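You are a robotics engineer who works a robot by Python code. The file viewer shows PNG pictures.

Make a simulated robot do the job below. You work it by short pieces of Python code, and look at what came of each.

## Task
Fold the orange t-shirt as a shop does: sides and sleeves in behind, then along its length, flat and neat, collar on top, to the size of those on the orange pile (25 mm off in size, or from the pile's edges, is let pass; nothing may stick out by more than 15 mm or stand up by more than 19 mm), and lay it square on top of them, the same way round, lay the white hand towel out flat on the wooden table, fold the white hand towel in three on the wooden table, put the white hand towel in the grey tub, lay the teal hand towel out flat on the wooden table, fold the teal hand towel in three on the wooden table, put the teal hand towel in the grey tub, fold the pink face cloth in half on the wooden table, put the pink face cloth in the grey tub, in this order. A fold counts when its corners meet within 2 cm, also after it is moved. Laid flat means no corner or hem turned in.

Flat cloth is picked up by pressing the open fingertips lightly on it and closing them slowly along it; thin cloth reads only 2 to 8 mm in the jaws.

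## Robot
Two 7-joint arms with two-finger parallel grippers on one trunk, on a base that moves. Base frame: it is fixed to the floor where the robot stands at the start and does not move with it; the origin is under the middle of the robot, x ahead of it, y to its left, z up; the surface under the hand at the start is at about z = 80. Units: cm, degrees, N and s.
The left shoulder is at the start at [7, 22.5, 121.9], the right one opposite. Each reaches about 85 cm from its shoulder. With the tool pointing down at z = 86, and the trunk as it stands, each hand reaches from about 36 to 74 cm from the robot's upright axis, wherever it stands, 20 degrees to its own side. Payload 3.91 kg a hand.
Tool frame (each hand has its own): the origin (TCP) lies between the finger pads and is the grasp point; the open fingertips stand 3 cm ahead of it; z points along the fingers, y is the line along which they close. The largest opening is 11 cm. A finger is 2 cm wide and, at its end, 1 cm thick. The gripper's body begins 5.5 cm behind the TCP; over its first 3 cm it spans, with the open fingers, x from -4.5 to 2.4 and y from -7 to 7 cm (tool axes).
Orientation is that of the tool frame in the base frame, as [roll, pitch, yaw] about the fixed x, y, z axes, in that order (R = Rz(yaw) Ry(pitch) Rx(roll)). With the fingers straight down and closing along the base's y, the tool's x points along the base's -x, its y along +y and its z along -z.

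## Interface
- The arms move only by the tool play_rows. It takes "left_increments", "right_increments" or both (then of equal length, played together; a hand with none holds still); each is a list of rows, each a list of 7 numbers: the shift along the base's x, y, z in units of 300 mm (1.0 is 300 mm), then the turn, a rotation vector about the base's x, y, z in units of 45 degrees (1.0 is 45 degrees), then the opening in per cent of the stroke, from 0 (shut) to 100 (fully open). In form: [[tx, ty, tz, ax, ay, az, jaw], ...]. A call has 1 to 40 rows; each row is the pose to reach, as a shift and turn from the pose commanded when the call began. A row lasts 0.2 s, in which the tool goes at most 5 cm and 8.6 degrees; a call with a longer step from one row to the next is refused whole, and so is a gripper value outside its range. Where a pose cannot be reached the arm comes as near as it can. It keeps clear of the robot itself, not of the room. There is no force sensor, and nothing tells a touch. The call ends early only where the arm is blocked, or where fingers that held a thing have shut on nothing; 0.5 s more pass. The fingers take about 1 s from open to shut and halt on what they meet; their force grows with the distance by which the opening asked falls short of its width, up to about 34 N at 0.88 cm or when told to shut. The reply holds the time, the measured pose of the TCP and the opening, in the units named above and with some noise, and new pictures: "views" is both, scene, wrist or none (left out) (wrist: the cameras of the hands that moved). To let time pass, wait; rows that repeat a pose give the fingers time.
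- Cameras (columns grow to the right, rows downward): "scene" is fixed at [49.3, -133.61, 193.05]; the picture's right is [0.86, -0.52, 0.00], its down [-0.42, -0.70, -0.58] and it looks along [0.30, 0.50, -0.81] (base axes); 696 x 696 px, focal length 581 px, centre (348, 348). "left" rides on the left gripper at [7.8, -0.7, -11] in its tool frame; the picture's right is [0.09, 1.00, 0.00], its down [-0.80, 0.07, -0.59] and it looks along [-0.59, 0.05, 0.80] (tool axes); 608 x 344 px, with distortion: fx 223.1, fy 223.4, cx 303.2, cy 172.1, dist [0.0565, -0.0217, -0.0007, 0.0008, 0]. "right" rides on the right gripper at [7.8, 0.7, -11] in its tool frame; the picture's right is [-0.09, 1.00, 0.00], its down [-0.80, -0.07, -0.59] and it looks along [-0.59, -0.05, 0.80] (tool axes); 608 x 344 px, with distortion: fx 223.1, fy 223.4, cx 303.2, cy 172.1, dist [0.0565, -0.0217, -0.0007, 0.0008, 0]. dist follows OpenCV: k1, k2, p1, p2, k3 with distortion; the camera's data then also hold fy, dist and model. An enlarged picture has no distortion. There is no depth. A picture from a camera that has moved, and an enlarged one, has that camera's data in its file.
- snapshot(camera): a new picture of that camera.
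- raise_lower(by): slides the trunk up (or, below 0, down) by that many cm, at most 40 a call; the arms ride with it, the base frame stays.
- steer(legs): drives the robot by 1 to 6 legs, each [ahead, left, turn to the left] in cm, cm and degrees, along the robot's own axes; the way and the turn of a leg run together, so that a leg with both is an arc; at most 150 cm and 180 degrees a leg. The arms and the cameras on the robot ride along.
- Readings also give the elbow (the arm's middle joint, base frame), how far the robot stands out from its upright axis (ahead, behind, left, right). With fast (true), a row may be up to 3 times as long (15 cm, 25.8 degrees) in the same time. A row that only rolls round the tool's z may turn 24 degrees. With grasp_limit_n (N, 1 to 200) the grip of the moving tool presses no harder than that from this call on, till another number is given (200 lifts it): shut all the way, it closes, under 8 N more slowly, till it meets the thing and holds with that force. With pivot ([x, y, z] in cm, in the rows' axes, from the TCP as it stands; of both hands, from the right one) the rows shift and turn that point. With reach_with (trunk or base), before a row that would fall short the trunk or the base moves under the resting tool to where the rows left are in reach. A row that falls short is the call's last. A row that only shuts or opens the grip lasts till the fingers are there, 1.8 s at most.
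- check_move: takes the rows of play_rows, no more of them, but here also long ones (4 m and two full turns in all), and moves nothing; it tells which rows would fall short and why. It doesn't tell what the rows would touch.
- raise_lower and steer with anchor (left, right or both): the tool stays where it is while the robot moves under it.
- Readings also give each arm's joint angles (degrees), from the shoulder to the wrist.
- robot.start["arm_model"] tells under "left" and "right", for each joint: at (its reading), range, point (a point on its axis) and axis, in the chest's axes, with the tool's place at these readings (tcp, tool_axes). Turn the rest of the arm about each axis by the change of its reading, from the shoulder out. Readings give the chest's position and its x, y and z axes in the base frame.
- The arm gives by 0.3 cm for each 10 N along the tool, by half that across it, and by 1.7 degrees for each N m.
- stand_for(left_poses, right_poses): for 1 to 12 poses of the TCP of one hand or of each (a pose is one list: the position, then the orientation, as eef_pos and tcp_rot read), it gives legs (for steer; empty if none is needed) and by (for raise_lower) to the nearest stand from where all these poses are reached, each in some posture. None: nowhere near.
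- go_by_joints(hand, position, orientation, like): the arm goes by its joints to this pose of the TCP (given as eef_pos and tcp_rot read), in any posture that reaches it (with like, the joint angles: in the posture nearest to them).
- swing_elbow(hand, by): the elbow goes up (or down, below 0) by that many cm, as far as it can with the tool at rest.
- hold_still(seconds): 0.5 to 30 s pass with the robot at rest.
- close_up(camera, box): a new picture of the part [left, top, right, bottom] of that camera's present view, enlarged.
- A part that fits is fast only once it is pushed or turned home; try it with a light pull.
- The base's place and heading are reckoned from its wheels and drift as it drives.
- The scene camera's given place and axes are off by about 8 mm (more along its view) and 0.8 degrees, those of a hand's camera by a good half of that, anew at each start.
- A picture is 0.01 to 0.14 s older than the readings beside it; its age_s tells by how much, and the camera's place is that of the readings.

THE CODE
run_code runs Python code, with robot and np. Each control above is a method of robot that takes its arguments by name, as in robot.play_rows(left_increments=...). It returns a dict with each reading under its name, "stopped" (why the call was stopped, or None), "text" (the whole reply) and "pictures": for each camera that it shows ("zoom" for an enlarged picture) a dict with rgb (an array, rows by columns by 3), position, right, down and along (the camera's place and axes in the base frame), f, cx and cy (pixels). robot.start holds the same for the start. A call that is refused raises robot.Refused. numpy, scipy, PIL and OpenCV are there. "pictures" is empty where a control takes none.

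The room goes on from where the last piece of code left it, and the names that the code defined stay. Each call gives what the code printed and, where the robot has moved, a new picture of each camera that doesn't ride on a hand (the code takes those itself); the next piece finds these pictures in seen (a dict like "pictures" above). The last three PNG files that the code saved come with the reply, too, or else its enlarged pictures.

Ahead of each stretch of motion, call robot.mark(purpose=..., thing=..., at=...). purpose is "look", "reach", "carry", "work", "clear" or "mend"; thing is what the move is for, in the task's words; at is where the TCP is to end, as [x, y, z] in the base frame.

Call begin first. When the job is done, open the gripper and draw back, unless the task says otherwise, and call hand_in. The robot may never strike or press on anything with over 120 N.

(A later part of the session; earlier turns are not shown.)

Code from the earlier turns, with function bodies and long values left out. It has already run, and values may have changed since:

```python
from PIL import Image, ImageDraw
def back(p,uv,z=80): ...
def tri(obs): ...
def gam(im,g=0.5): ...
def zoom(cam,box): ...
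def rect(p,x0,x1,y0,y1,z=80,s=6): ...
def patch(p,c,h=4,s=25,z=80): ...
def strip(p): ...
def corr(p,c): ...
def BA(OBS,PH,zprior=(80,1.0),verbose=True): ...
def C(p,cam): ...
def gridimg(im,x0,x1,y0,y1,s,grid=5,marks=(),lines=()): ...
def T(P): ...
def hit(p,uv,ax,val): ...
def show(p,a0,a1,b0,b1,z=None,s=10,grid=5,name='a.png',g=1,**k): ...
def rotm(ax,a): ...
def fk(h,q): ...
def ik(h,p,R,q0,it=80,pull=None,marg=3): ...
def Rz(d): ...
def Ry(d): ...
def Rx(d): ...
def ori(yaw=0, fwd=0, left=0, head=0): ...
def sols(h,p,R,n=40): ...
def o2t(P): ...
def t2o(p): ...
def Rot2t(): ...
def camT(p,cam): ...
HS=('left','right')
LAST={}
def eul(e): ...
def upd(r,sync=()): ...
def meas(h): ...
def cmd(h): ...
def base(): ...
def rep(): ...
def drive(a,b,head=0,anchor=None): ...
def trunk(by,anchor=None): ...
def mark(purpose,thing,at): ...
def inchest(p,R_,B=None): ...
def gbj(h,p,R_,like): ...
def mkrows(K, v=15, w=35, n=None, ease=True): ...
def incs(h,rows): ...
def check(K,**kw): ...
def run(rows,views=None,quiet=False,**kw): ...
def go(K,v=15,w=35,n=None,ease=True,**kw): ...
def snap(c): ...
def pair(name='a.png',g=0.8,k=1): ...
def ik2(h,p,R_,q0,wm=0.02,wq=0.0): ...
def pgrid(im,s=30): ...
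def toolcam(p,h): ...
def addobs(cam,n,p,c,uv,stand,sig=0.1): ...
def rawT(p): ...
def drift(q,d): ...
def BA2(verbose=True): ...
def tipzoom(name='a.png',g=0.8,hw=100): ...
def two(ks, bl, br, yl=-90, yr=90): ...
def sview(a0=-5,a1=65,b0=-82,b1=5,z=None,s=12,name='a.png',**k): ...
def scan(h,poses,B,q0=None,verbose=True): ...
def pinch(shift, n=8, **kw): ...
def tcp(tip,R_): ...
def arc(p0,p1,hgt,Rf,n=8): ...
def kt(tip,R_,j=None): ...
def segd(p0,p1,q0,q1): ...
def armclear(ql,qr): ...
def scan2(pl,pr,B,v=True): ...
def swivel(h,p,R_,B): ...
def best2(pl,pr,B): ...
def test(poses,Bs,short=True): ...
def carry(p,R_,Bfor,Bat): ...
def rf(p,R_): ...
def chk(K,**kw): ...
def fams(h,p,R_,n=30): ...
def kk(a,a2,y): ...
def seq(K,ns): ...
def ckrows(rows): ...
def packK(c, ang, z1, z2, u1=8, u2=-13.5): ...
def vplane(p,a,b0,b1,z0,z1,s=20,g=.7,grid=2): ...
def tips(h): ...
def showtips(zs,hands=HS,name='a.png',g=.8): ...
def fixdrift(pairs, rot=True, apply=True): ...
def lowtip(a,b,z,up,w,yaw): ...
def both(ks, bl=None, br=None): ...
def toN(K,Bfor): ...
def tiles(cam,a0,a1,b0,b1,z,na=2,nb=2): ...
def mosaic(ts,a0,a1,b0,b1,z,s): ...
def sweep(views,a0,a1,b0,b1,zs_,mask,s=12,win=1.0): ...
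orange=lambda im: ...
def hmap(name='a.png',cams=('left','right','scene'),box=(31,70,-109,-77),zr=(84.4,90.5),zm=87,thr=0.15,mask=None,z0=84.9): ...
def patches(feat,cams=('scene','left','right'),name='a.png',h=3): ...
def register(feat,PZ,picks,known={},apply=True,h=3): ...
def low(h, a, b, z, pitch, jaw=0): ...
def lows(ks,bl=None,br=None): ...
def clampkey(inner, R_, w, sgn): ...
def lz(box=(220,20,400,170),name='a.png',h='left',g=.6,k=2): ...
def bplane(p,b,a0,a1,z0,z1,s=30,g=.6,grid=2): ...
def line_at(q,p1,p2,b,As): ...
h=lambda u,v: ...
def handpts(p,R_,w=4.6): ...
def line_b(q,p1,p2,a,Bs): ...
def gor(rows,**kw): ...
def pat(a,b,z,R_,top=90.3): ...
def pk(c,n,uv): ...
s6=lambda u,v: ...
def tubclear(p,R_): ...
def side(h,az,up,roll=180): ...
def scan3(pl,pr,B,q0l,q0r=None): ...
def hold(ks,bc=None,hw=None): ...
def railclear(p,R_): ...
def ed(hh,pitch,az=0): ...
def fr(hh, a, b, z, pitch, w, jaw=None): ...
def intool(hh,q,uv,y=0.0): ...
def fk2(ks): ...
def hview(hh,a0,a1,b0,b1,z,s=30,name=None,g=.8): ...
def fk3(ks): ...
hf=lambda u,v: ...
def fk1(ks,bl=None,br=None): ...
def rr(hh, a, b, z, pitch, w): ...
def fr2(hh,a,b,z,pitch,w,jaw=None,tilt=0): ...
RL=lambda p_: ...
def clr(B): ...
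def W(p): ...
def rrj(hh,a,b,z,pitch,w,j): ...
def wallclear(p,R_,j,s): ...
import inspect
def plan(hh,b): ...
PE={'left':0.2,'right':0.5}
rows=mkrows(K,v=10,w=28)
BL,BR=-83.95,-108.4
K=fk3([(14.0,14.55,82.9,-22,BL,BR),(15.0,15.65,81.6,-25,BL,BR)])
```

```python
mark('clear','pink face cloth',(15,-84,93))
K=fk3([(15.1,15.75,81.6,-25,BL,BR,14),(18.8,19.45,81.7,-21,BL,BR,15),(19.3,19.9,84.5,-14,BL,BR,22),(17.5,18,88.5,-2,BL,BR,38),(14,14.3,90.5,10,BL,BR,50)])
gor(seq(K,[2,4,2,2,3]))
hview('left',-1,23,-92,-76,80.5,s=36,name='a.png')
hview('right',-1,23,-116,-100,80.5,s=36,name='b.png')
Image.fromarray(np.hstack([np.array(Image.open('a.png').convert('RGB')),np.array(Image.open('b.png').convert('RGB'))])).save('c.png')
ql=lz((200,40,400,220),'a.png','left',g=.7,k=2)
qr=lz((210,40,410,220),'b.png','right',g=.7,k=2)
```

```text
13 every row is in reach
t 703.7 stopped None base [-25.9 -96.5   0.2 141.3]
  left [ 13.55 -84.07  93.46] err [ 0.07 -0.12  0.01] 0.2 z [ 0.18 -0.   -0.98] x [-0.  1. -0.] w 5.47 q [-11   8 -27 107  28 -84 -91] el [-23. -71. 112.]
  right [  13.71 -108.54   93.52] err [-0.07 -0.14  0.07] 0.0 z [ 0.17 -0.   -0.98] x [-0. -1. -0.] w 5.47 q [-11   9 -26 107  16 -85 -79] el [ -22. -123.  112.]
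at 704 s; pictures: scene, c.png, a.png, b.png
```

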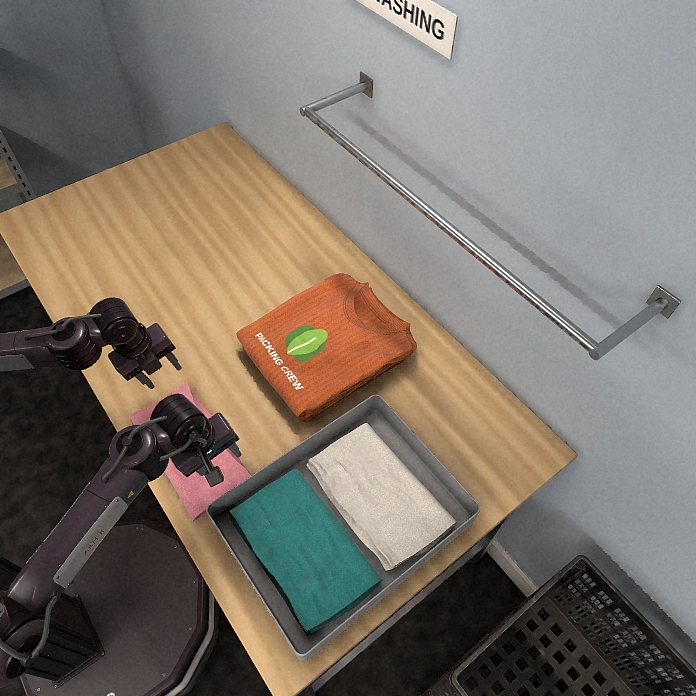

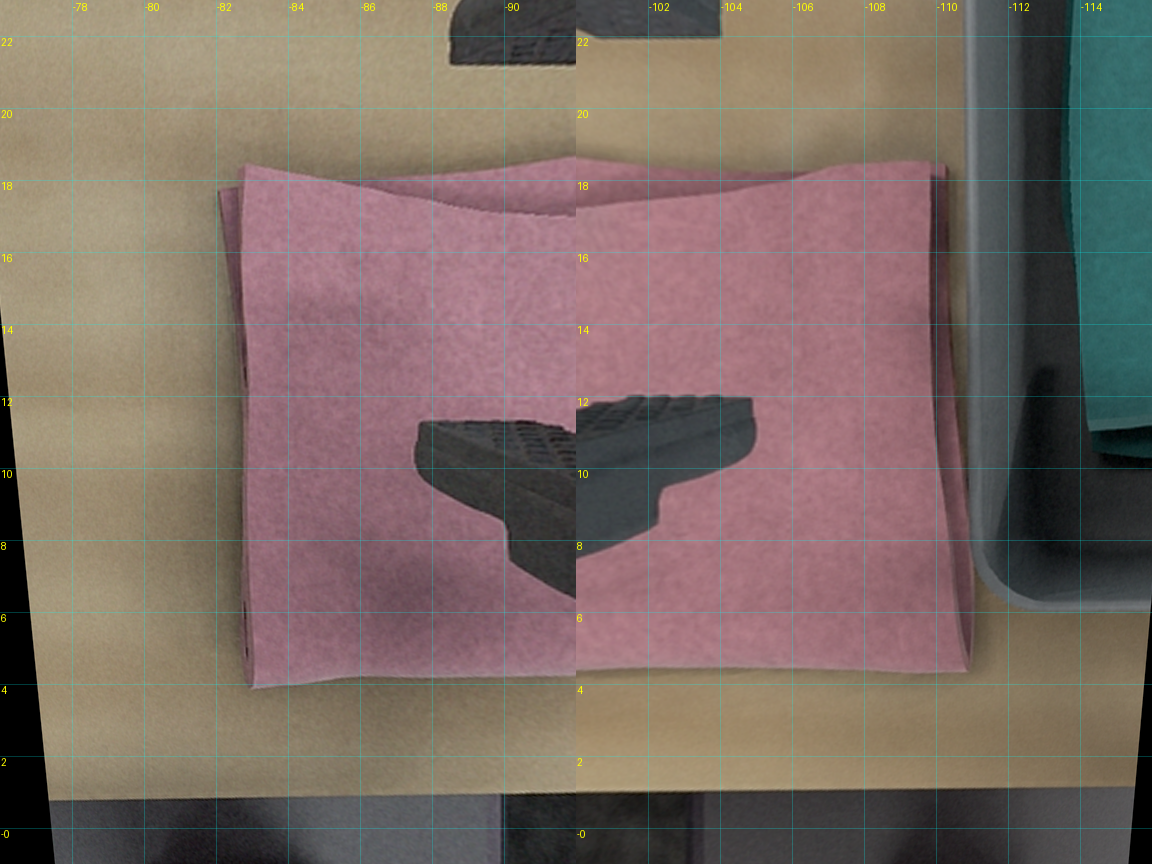

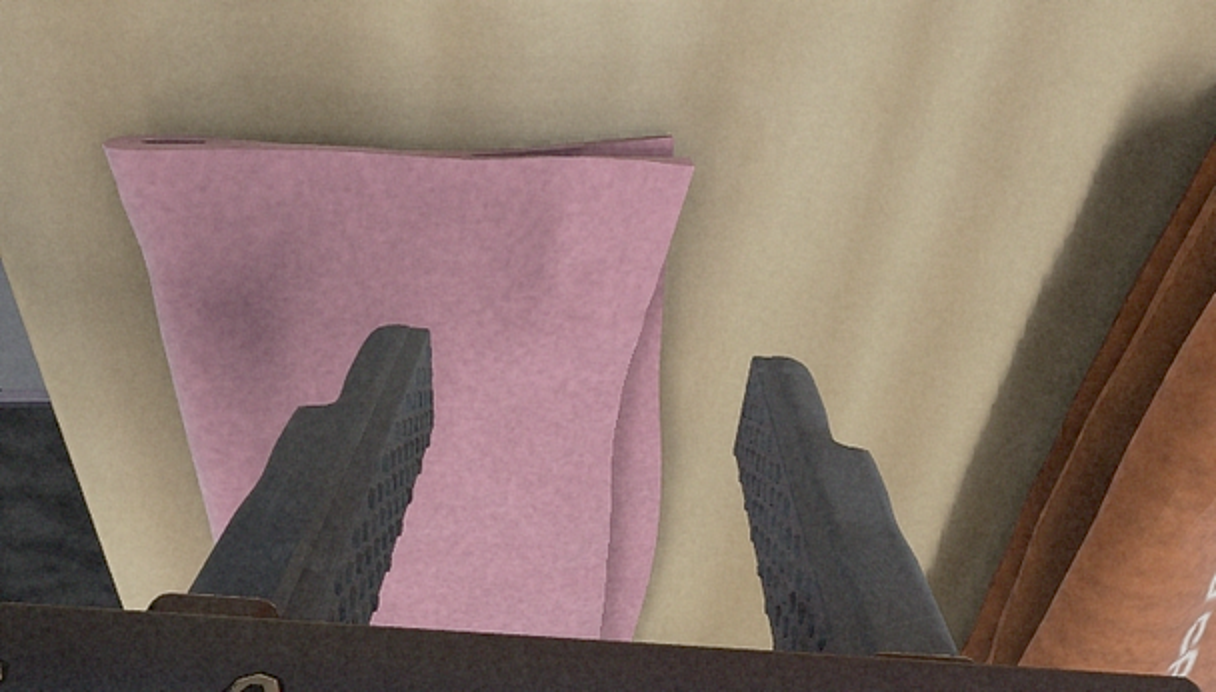

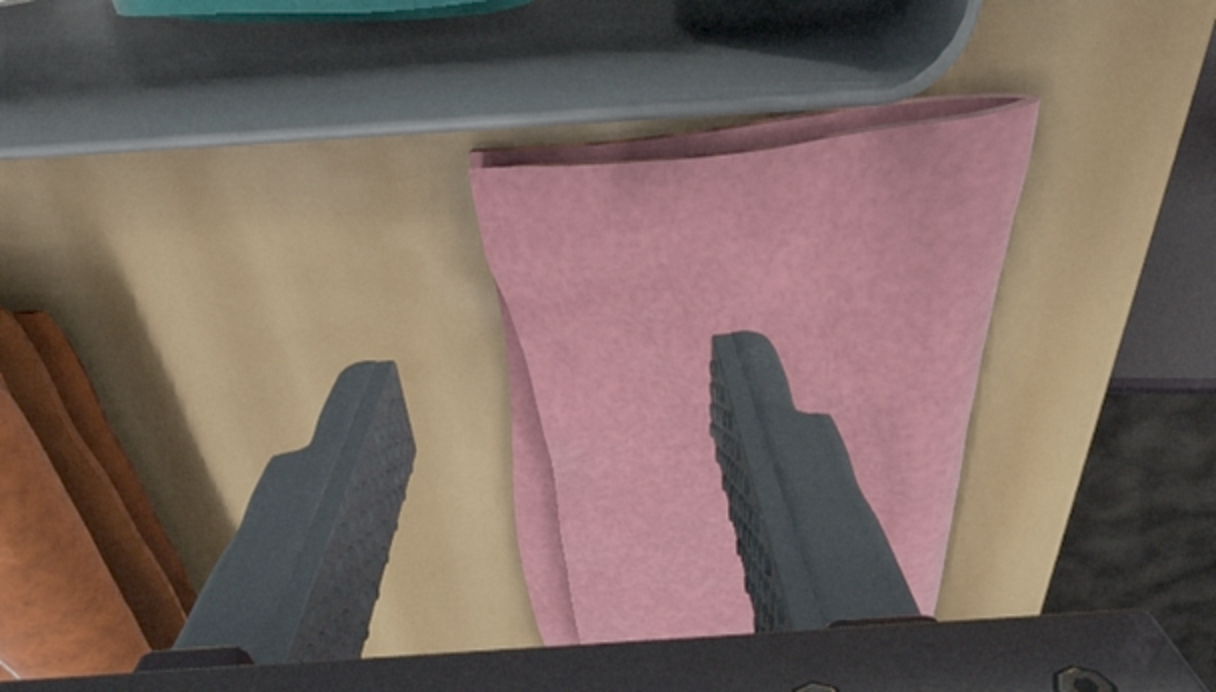

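```python
BL,BR=-85.3,-108.3;PB={'left':BL,'right':BR};PF={'left':6.7,'right':6.95}
mark('reach','pink face cloth',(1.5,-85.3,83))
K={hh:[fr(hh,PF[hh]+1.2,PB[hh],87.2,27,8.0),fr(hh,PF[hh],PB[hh],82.3,30,8.4)] for hh in HS}
gor(mkrows(K,v=12,w=30))
hview('left',-4,12,-92,-78,80.6,s=40,name='a.png')
hview('right',-4,12,-114,-100,80.6,s=40,name='b.png')
Image.fromarray(np.hstack([np.array(Image.open('a.png').convert('RGB')),np.array(Image.open('b.png').convert('RGB'))])).save('c.png')
sview(-6,26,-116,-76,z=80.6,s=24,name='a.png',grid=2);pair('b.png',k=1.5)
```

```text
10 every row is in reach
t 706.4 stopped None base [-25.9 -96.5   0.2 141.4]
  left [  1.65 -85.37  82.82] err [ 0.09 -0.07  0.02] 0.2 z [ 0.5   0.   -0.87] x [-0.  1.  0.] w 8.4 q [-33  14 -36 100  32 -35 -80] el [-33. -68. 116.]
  right [   1.72 -108.4    82.86] err [-0.09 -0.1   0.06] 0.3 z [ 0.5   0.   -0.87] x [-0. -1. -0.] w 8.36 q [-27  24 -45 101  34 -40 -69] el [ -30. -130.  116.]
at 706 s; pictures: scene, c.png, a.png, b.png
```

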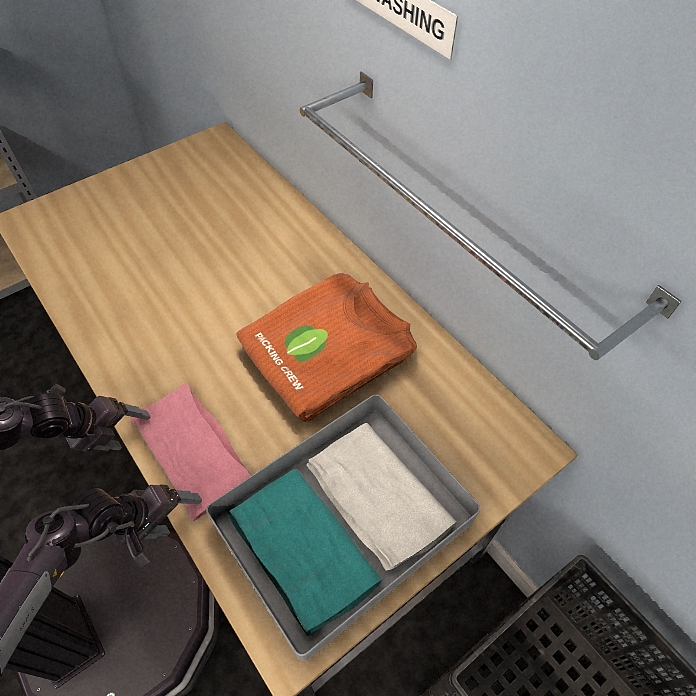

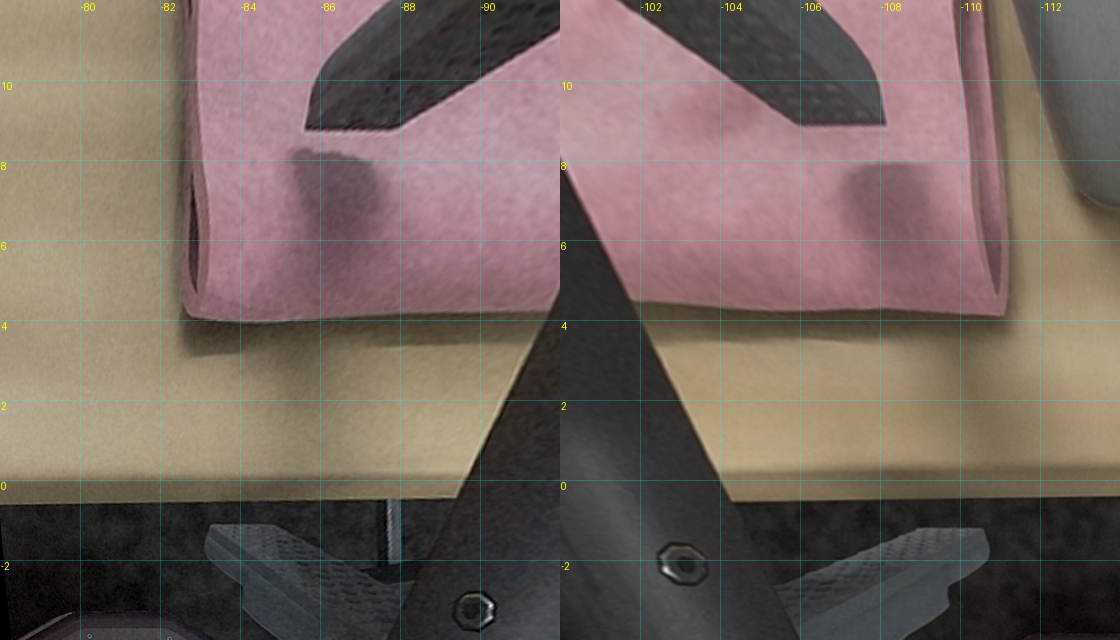

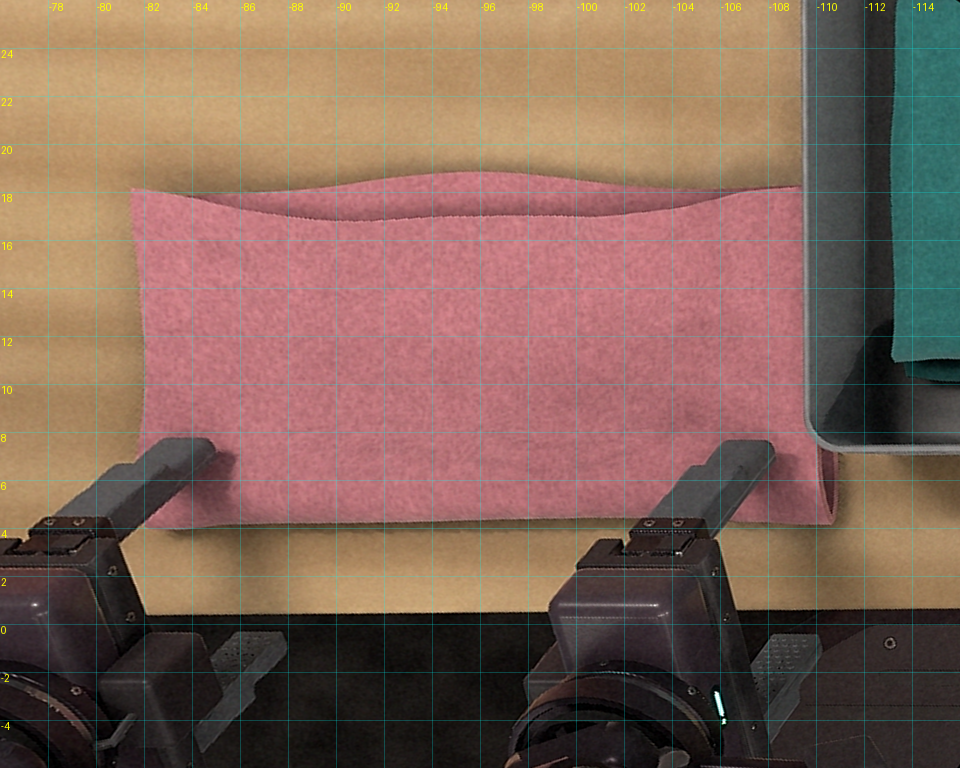

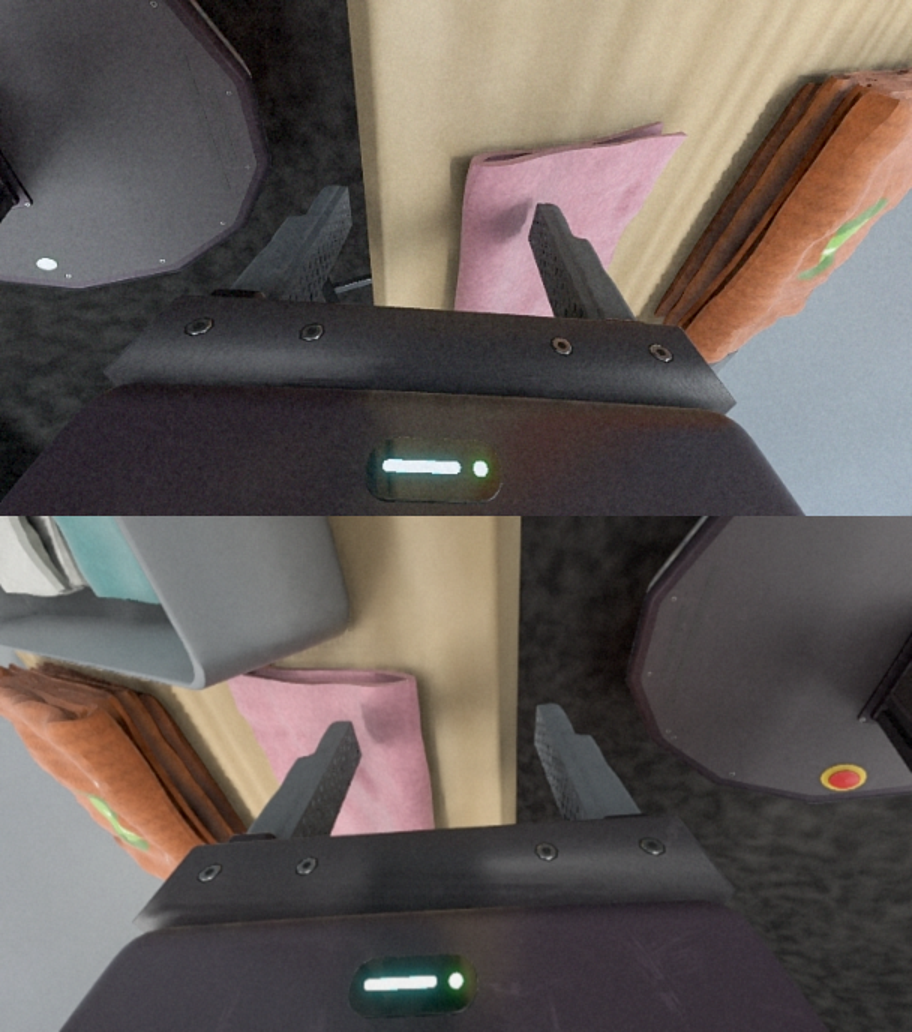

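```python
PF={'left':6.95,'right':7.15}
mark('work','pink face cloth',(-3,-85.3,80.7))
K={hh:[fr(hh,PF[hh],PB[hh],80.8,29,8.55),fr(hh,PF[hh],PB[hh],80.3,29,8.55),fr(hh,(PF[hh]+PE[hh]+.5)/2,PB[hh],80.3,39,6.8),fr(hh,PE[hh]+.5,PB[hh],80.3,50,4.6)] for hh in HS}
gor(seq(K,[2,2,5,5]))
sview(-8,20,-116,-76,z=80.6,s=24,name='c.png',grid=2)
ql=lz((220,60,420,220),'a.png','left',g=.7,k=1.6)
qr=lz((190,60,390,220),'b.png','right',g=.7,k=1.6)
```

```text
14 every row is in reach
t 709.7 stopped None base [-25.9 -96.5   0.2 141.4]
  left [ -2.91 -85.41  80.68] err [ 0.16 -0.11  0.21] 0.8 z [ 0.77 -0.   -0.63] x [0. 1. 0.] w 4.62 q [-37  14 -41  86  41   1 -74] el [-35. -68. 117.]
  right [  -2.76 -108.4    80.66] err [ 0.02 -0.1   0.19] 0.5 z [ 0.77 -0.   -0.64] x [-0. -1. -0.] w 4.69 q [-30  20 -53  85  49  -5 -65] el [ -32. -128.  116.]
at 710 s; pictures: scene, c.png, a.png, b.png
```

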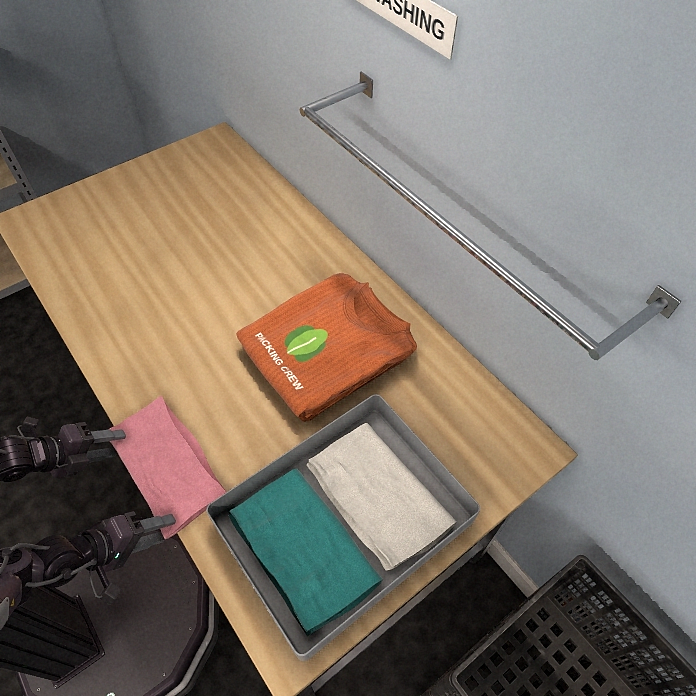

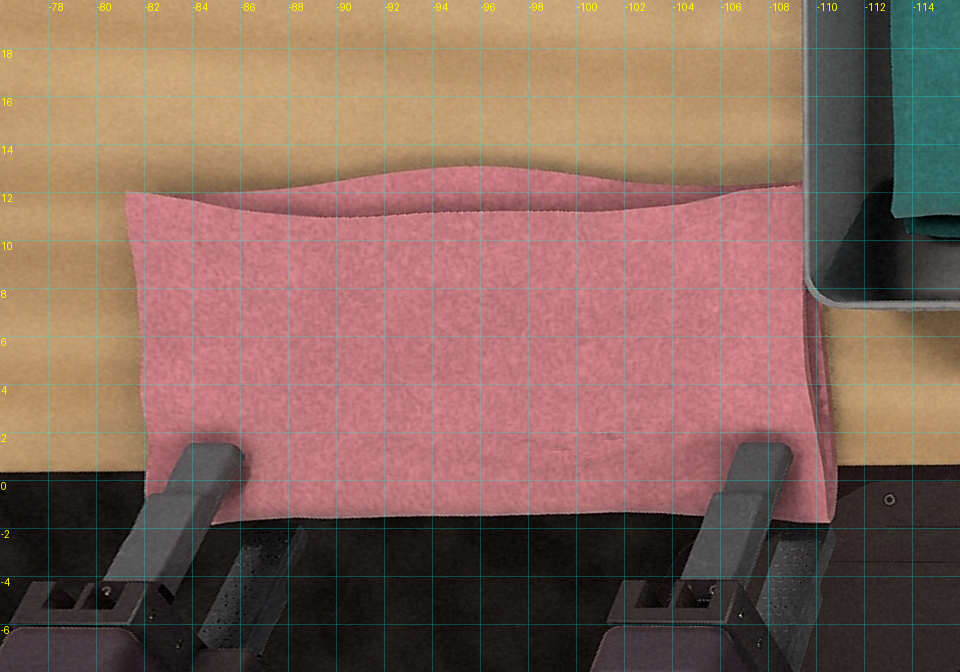

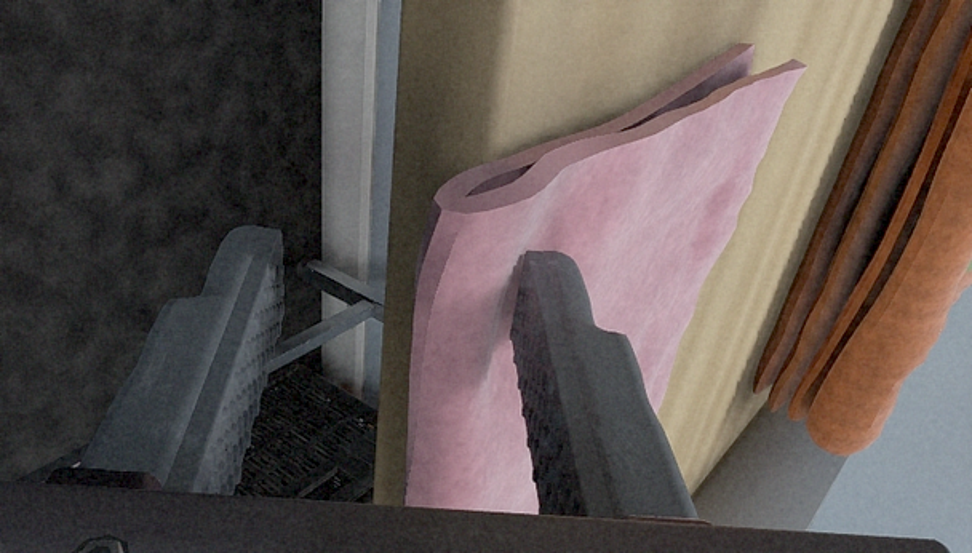

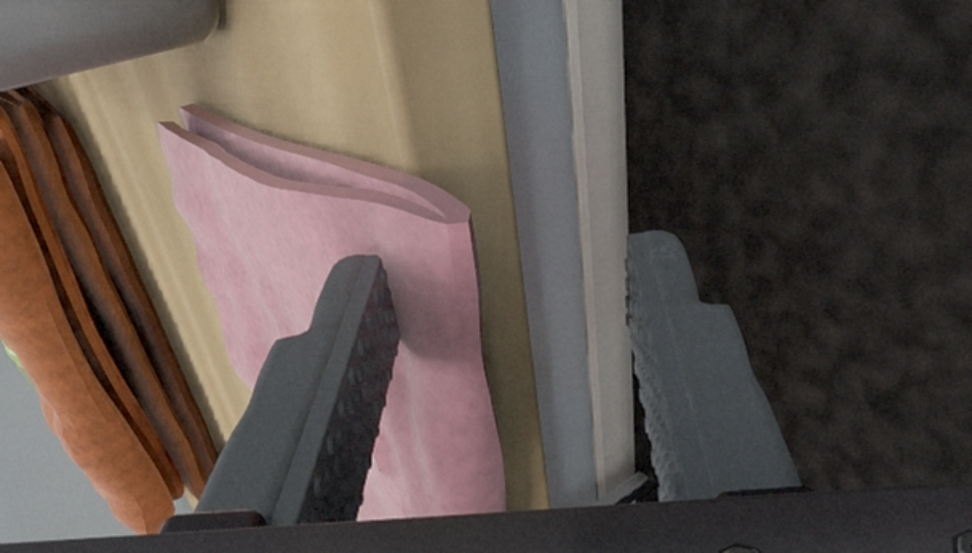

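```python
ql=lz((330,60,410,110),'a.png','left',g=.7,k=2)
qr=lz((180,70,260,120),'b.png','right',g=.7,k=2)
zs=zoom('scene',[140,380,240,500]);qs=camT(zs,'scene');Image.fromarray(gam(zs['rgb'],.8)).resize((1392,1392),Image.BICUBIC).save('c.png')
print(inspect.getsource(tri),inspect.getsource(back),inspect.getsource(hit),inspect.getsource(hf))
```

```text
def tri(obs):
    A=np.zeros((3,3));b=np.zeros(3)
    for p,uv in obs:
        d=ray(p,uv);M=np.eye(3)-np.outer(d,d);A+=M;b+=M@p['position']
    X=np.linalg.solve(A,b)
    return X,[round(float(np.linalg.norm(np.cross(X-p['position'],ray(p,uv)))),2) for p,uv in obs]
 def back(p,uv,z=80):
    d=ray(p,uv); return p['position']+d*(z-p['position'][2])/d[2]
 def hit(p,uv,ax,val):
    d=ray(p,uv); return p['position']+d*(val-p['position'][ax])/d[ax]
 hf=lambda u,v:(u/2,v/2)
at 710 s; pictures: a.png, b.png, c.png
```

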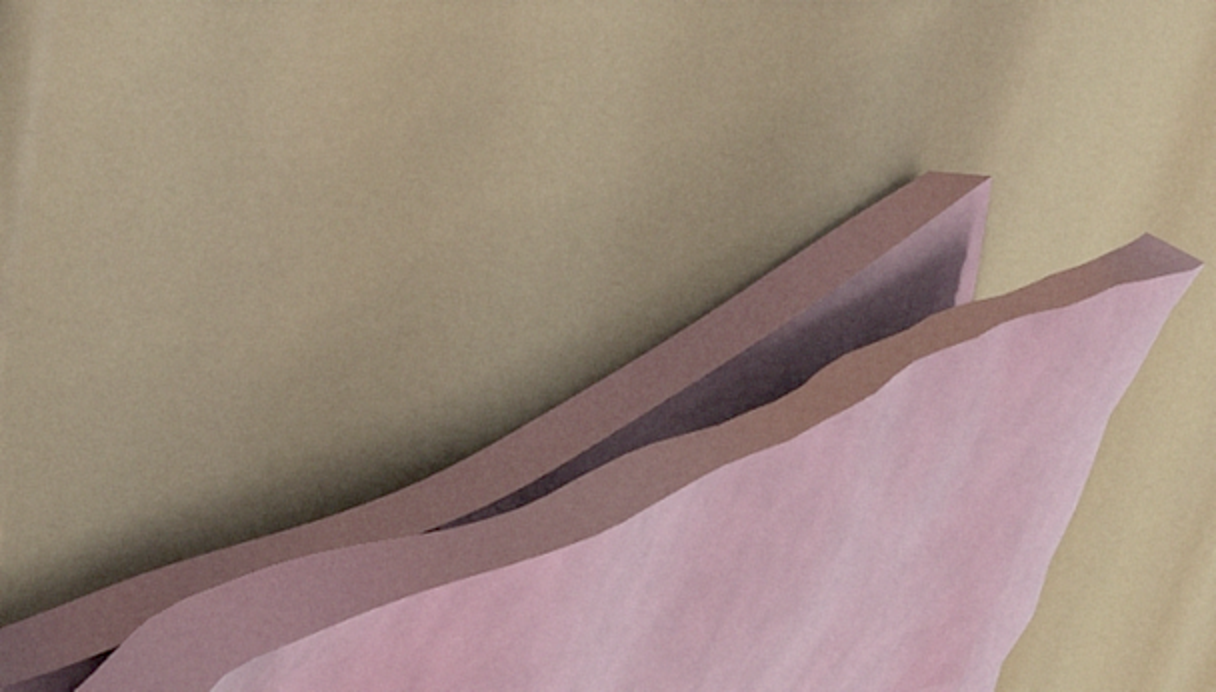

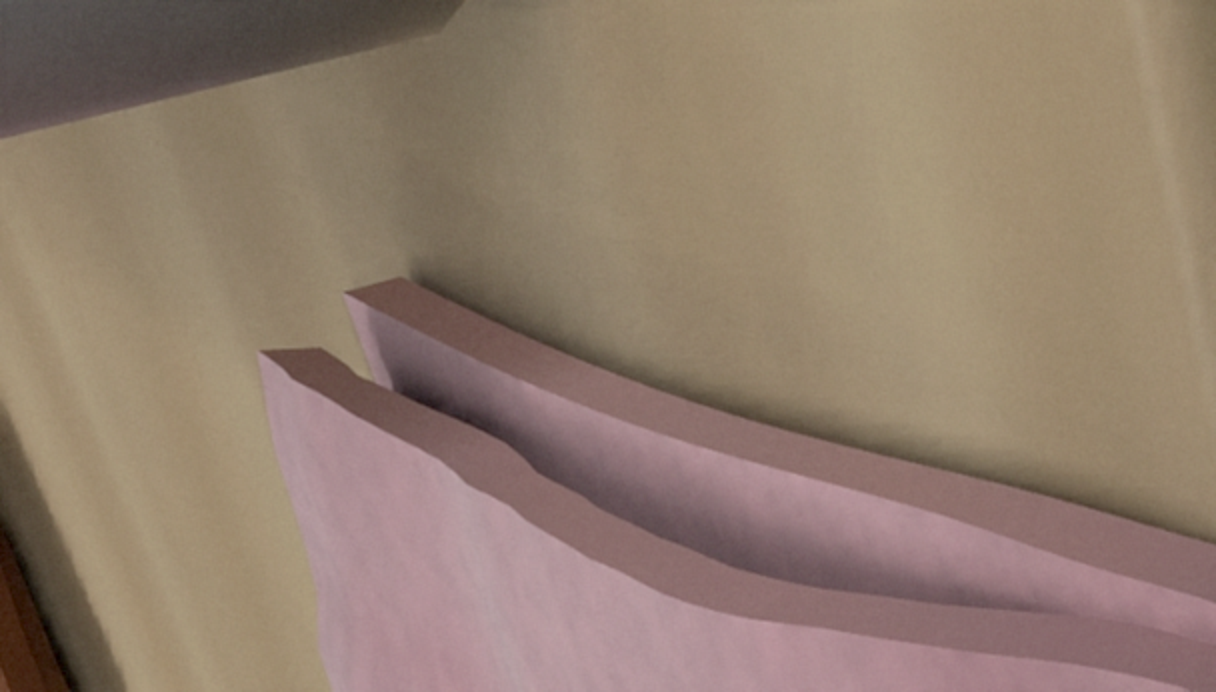

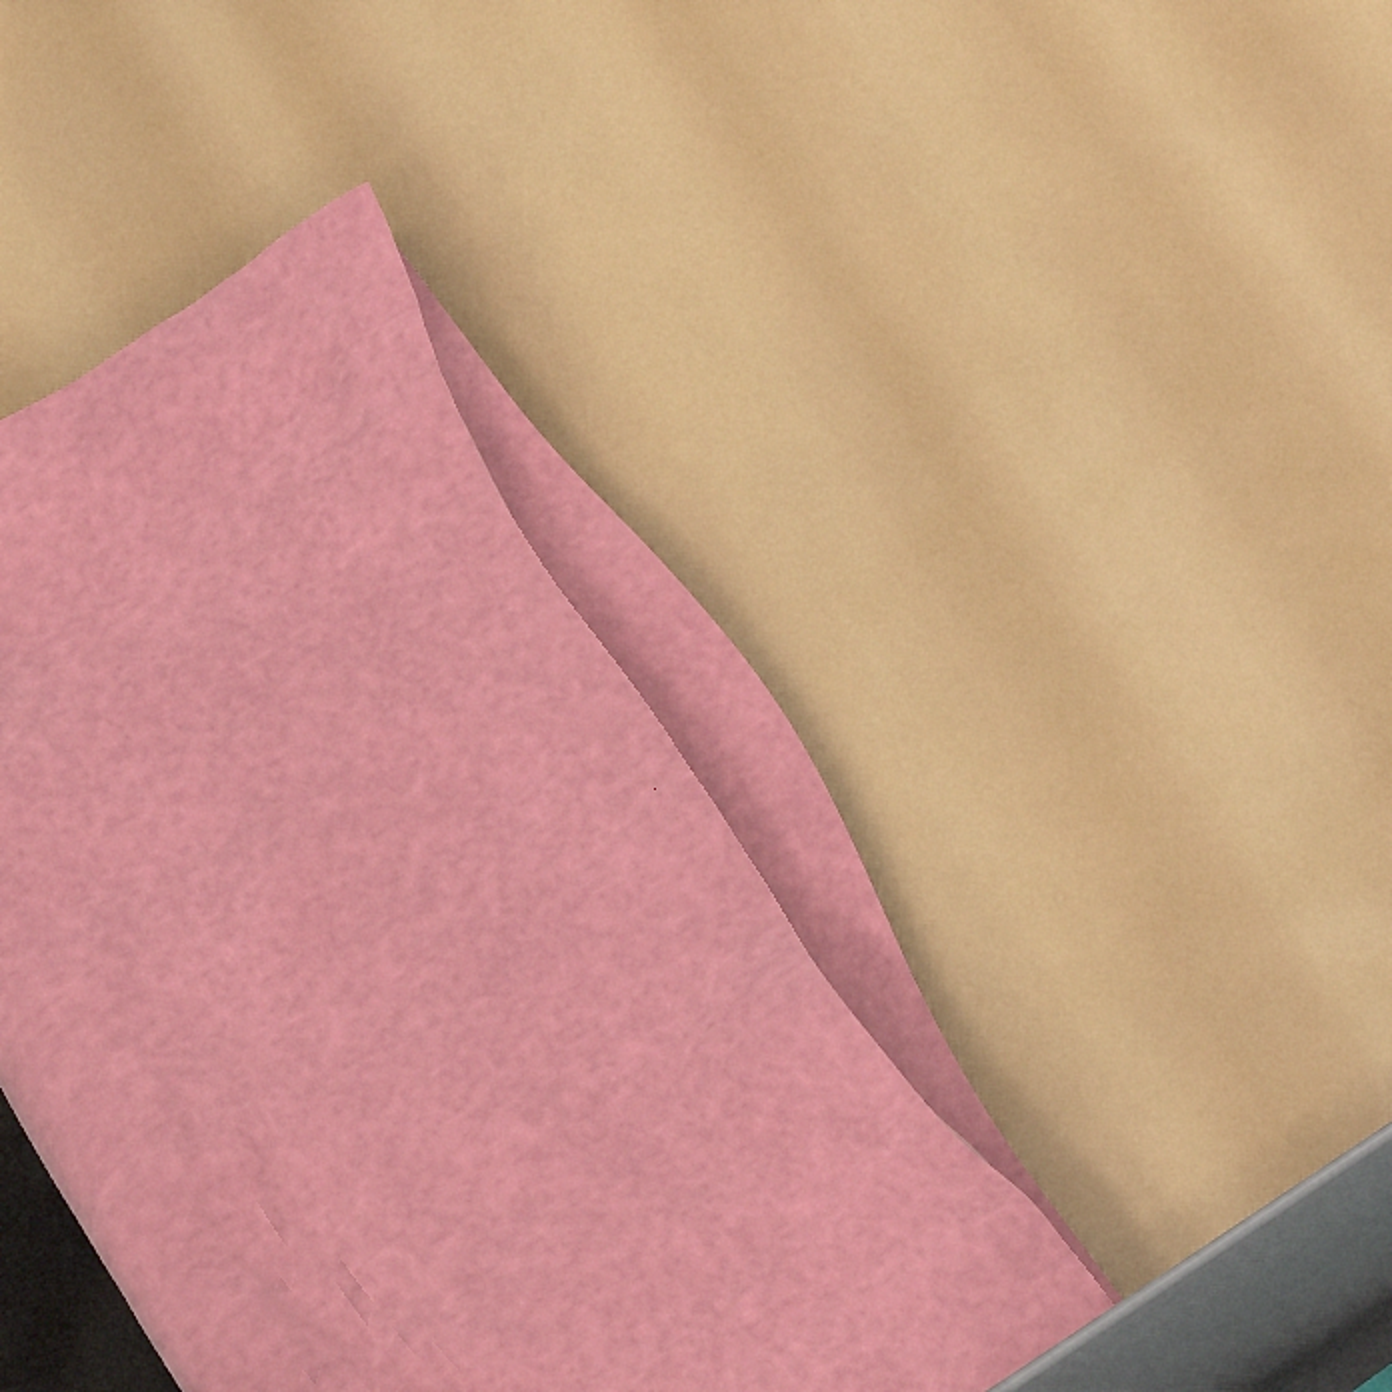

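```python
print('L top',tri([(ql,hf(1202,263)),(qs,hf(368,183))]))
for z in(80.4,80.5): print('L bot',back(ql,hf(990,177),z), 'R bot',back(qr,hf(345,293),z))
for a in(11.8,12.1,12.4): print('L top at a',hit(ql,hf(1202,263),0,a),'R top',hit(qr,hf(259,351),0,a))
print('L bot under',back(ql,hf(925,172),79.97),'R bot under',back(qr,hf(402,278),79.97))
```

```text
L top (array([ 11.94656241, -82.2206741 ,  81.89292382]), [0.04, 0.04])
L bot [ 11.79811718 -82.01800285  80.4       ] R bot [  11.89851868 -110.31024822   80.4       ]
L bot [ 11.4620815 -81.9577676  80.5      ] R bot [  11.52109089 -110.40181916   80.5       ]
L top at a [ 11.8        -82.22795314  81.90126659] R top [  11.8        -110.11735852   81.11185545]
L top at a [ 12.1        -82.2844459   81.83145694] R top [  12.1        -110.04181714   81.04108727]
L top at a [ 12.4        -82.34093865  81.76164728] R top [  12.4        -109.96627577   80.97031909]
L bot under [ 11.78432667 -82.07591351  79.97      ] R bot under [  11.96706827 -110.29110061   79.97      ]
at 710 s; pictures: none, as the robot has not moved
```

```python
mark('reach','pink face cloth',(-2.6,-85.3,82.2))
K={hh:[rr(hh,PE[hh]-0.9,PB[hh],78.2,52,3.9),rr(hh,PE[hh]-0.45,PB[hh],79.9,55,2.9),rrj(hh,PE[hh]-0.4,PB[hh],80.0,55,0.7,0),(None,None,0)] for hh in HS}
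gor(seq(K,[2,3,5,1]))
ql=lz((220,60,420,220),'a.png','left',g=.7,k=1.6)
qr=lz((190,60,390,220),'b.png','right',g=.7,k=1.6)
sview(-8,20,-116,-76,z=80.6,s=24,name='c.png',grid=2)
```

```text
11 every row is in reach
t 712.2 stopped None base [-25.9 -96.5   0.2 141.4]
  left [ -2.3  -85.41  82.22] err [ 0.16 -0.11  0.21] 0.5 z [ 0.82 -0.   -0.57] x [ 0.  1. -0.] w 0.61 q [-37  14 -42  86  43   6 -74] el [-35. -68. 117.]
  right [  -2.27 -108.43   82.1 ] err [-0.11 -0.13  0.09] 0.2 z [ 0.82  0.   -0.57] x [ 0. -1.  0.] w 0.82 q [-31  20 -53  85  52  -1 -66] el [ -32. -128.  116.]
at 712 s; pictures: scene, a.png, b.png, c.png
```

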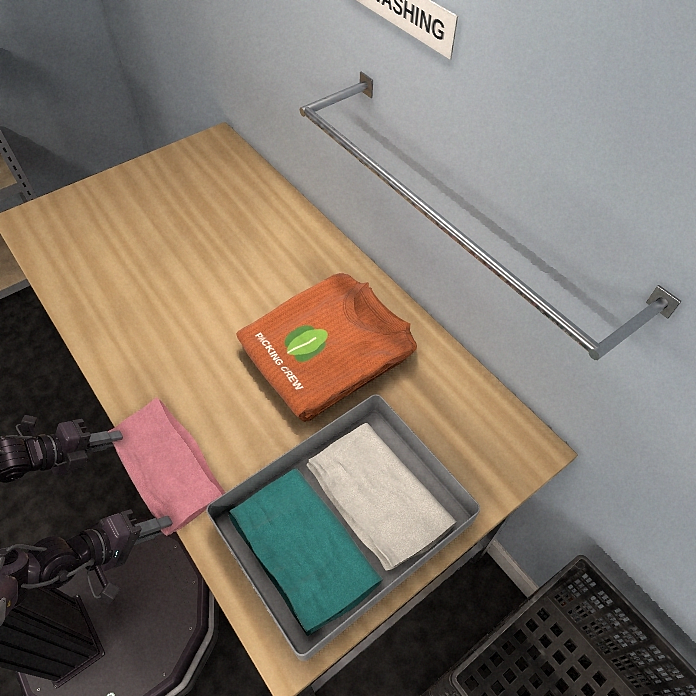

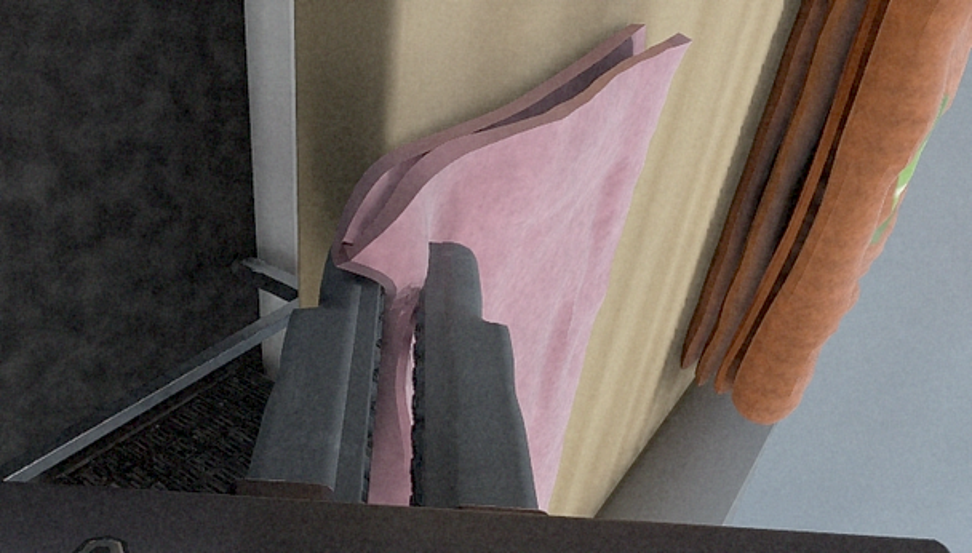

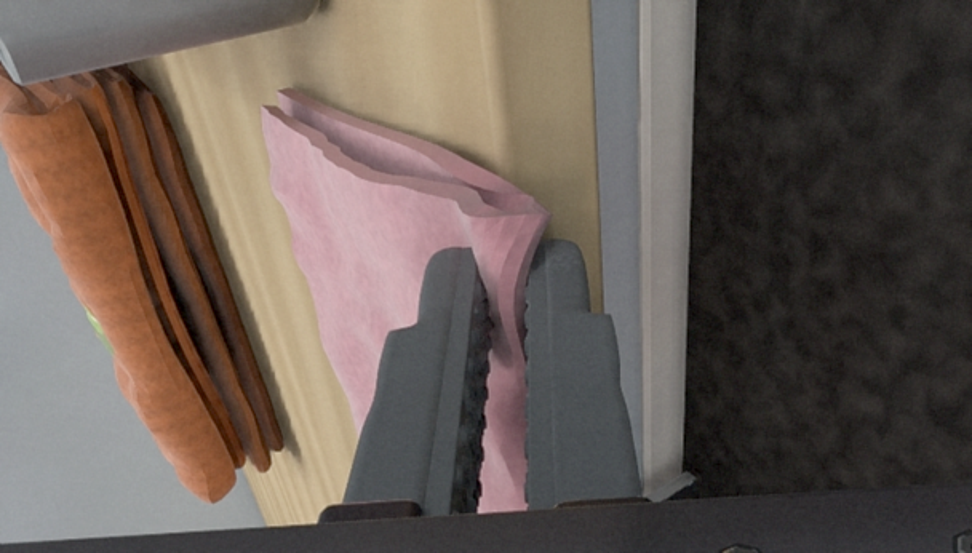

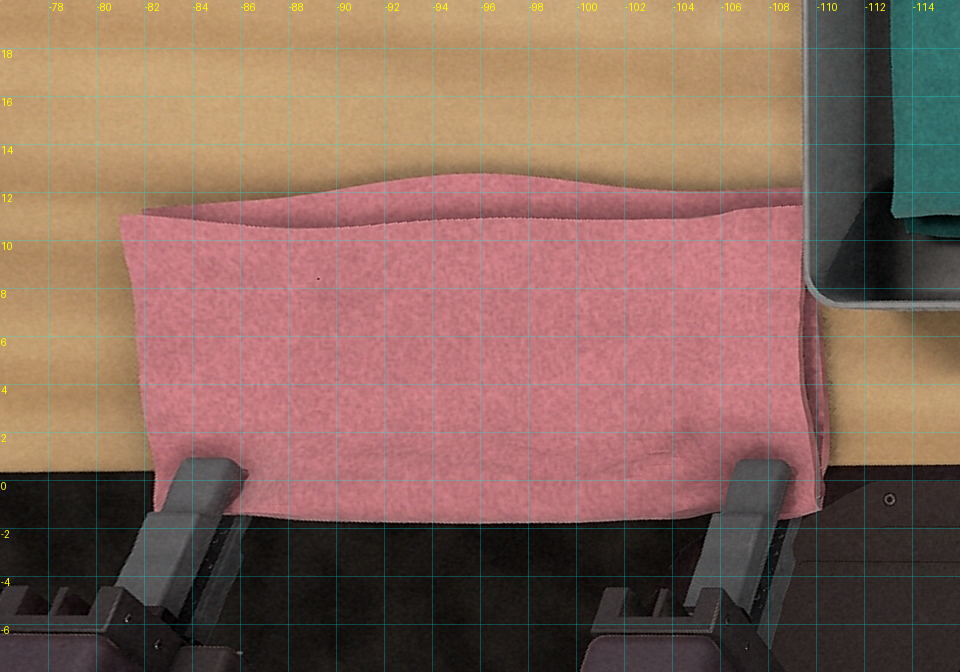

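```python
def lay(hh,b): return [(k[0],k[1]) for k in [kt((a,b,z),ed(hh,p)) for a,z,p in[(20,103,24),(35,101,30),(43.5,97,35),(43.3,93.3,36),(40.8,91.2,40),(37.3,87.8,44),(32.5,84.4,45),(30,84,20),(26,92,20)]]]
scan3(lay('left',-116.5),lay('right',-139.5),(-25.9,-128,0,141.4),LAST['left_joint angles'],LAST['right_joint angles'])
mark('carry','pink face cloth',(19,-85.3,106))
K=fk3([(1.4,1.7,85,50,BL,BR),(5,5.2,90,40,BL,BR),(10.5,10.6,95.5,30,BL,BR),(19,19,103,24,BL,BR)])
gor(mkrows(K,v=13,w=30))
pair('b.png',k=1.5)
zs=zoom('scene',[100,330,280,530]);Image.fromarray(gam(zs['rgb'],.8)).save('c.png')
```

```text
L [  1  17 -33 119  24 -91 -77] 0.0 24 R [  1  17 -34 119  28 -90 -81] 0.0 25 clear 12.0 el [-17. -98. 112.] [ -17. -158.  112.]
  L [ 16   3 -22  90  11 -76 -79] 0.0 26 R [ 15   2 -21  90  13 -76 -81] 0.0 25 clear 12.0 el [  -9. -105.  113.] [  -9. -151.  113.]
  L [ 28   1 -21  66   3 -59 -71] 0.0 24 R [ 28   1 -20  66   4 -59 -73] 0.0 24 clear 12.0 el [  -3. -106.  116.] [  -4. -150.  116.]
  L [ 28   2 -24  60   2 -52 -67] 0.0 25 R [ 28   2 -24  60   2 -52 -68] 0.0 25 clear 12.0 el [  -3. -105.  116.] [  -4. -151.  116.]
  L [ 22   5 -28  65   6 -47 -66] 0.0 28 R [ 21   5 -27  65   6 -47 -67] 0.0 28 clear 12.0 el [  -6. -104.  114.] [  -7. -152.  114.]
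  L [ 15   8 -33  68  12 -39 -66] 0.0 31 R [ 15   7 -32  68  12 -39 -66] 0.0 30 clear 12.0 el [ -10. -102.  113.] [ -10. -153.  113.]
  L [  8   9 -36  70  17 -34 -65] 0.0 32 R [  8   9 -34  70  16 -34 -66] 0.0 32 clear 12.0 el [ -13. -102.  112.] [ -13. -154.  112.]
  L [ 13   3 -23  69   0 -62 -67] 0.0 26 R [ 13   3 -22  69   0 -62 -68] 0.0 26 clear 12.0 el [ -11. -105.  113.] [ -11. -151.  113.]
  L [  5   6 -23  93   1 -76 -67] 0.0 29 R [  4   6 -22  93   0 -76 -68] 0.0 29 clear 12.0 el [ -15. -103.  112.] [ -15. -153.  112.]
15 every row is in reach
t 716.2 stopped None base [-25.9 -96.5   0.2 141.4]
  left [ 17.81 -85.4  105.72] err [ 0.03 -0.1  -0.02] 0.3 z [ 0.41 -0.   -0.91] x [-0.  1. -0.] w 0.51 q [  13   24  -54  118   73  -95 -105] el [-11. -63. 114.]
  right [  17.75 -108.44  105.72] err [-0.03 -0.14 -0.02] 0.3 z [ 0.41  0.01 -0.91] x [ 0.   -1.   -0.01] w 0.75 q [  6  22 -45 120  57 -92 -98] el [ -14. -129.  113.]
at 717 s; pictures: scene, b.png, c.png
```

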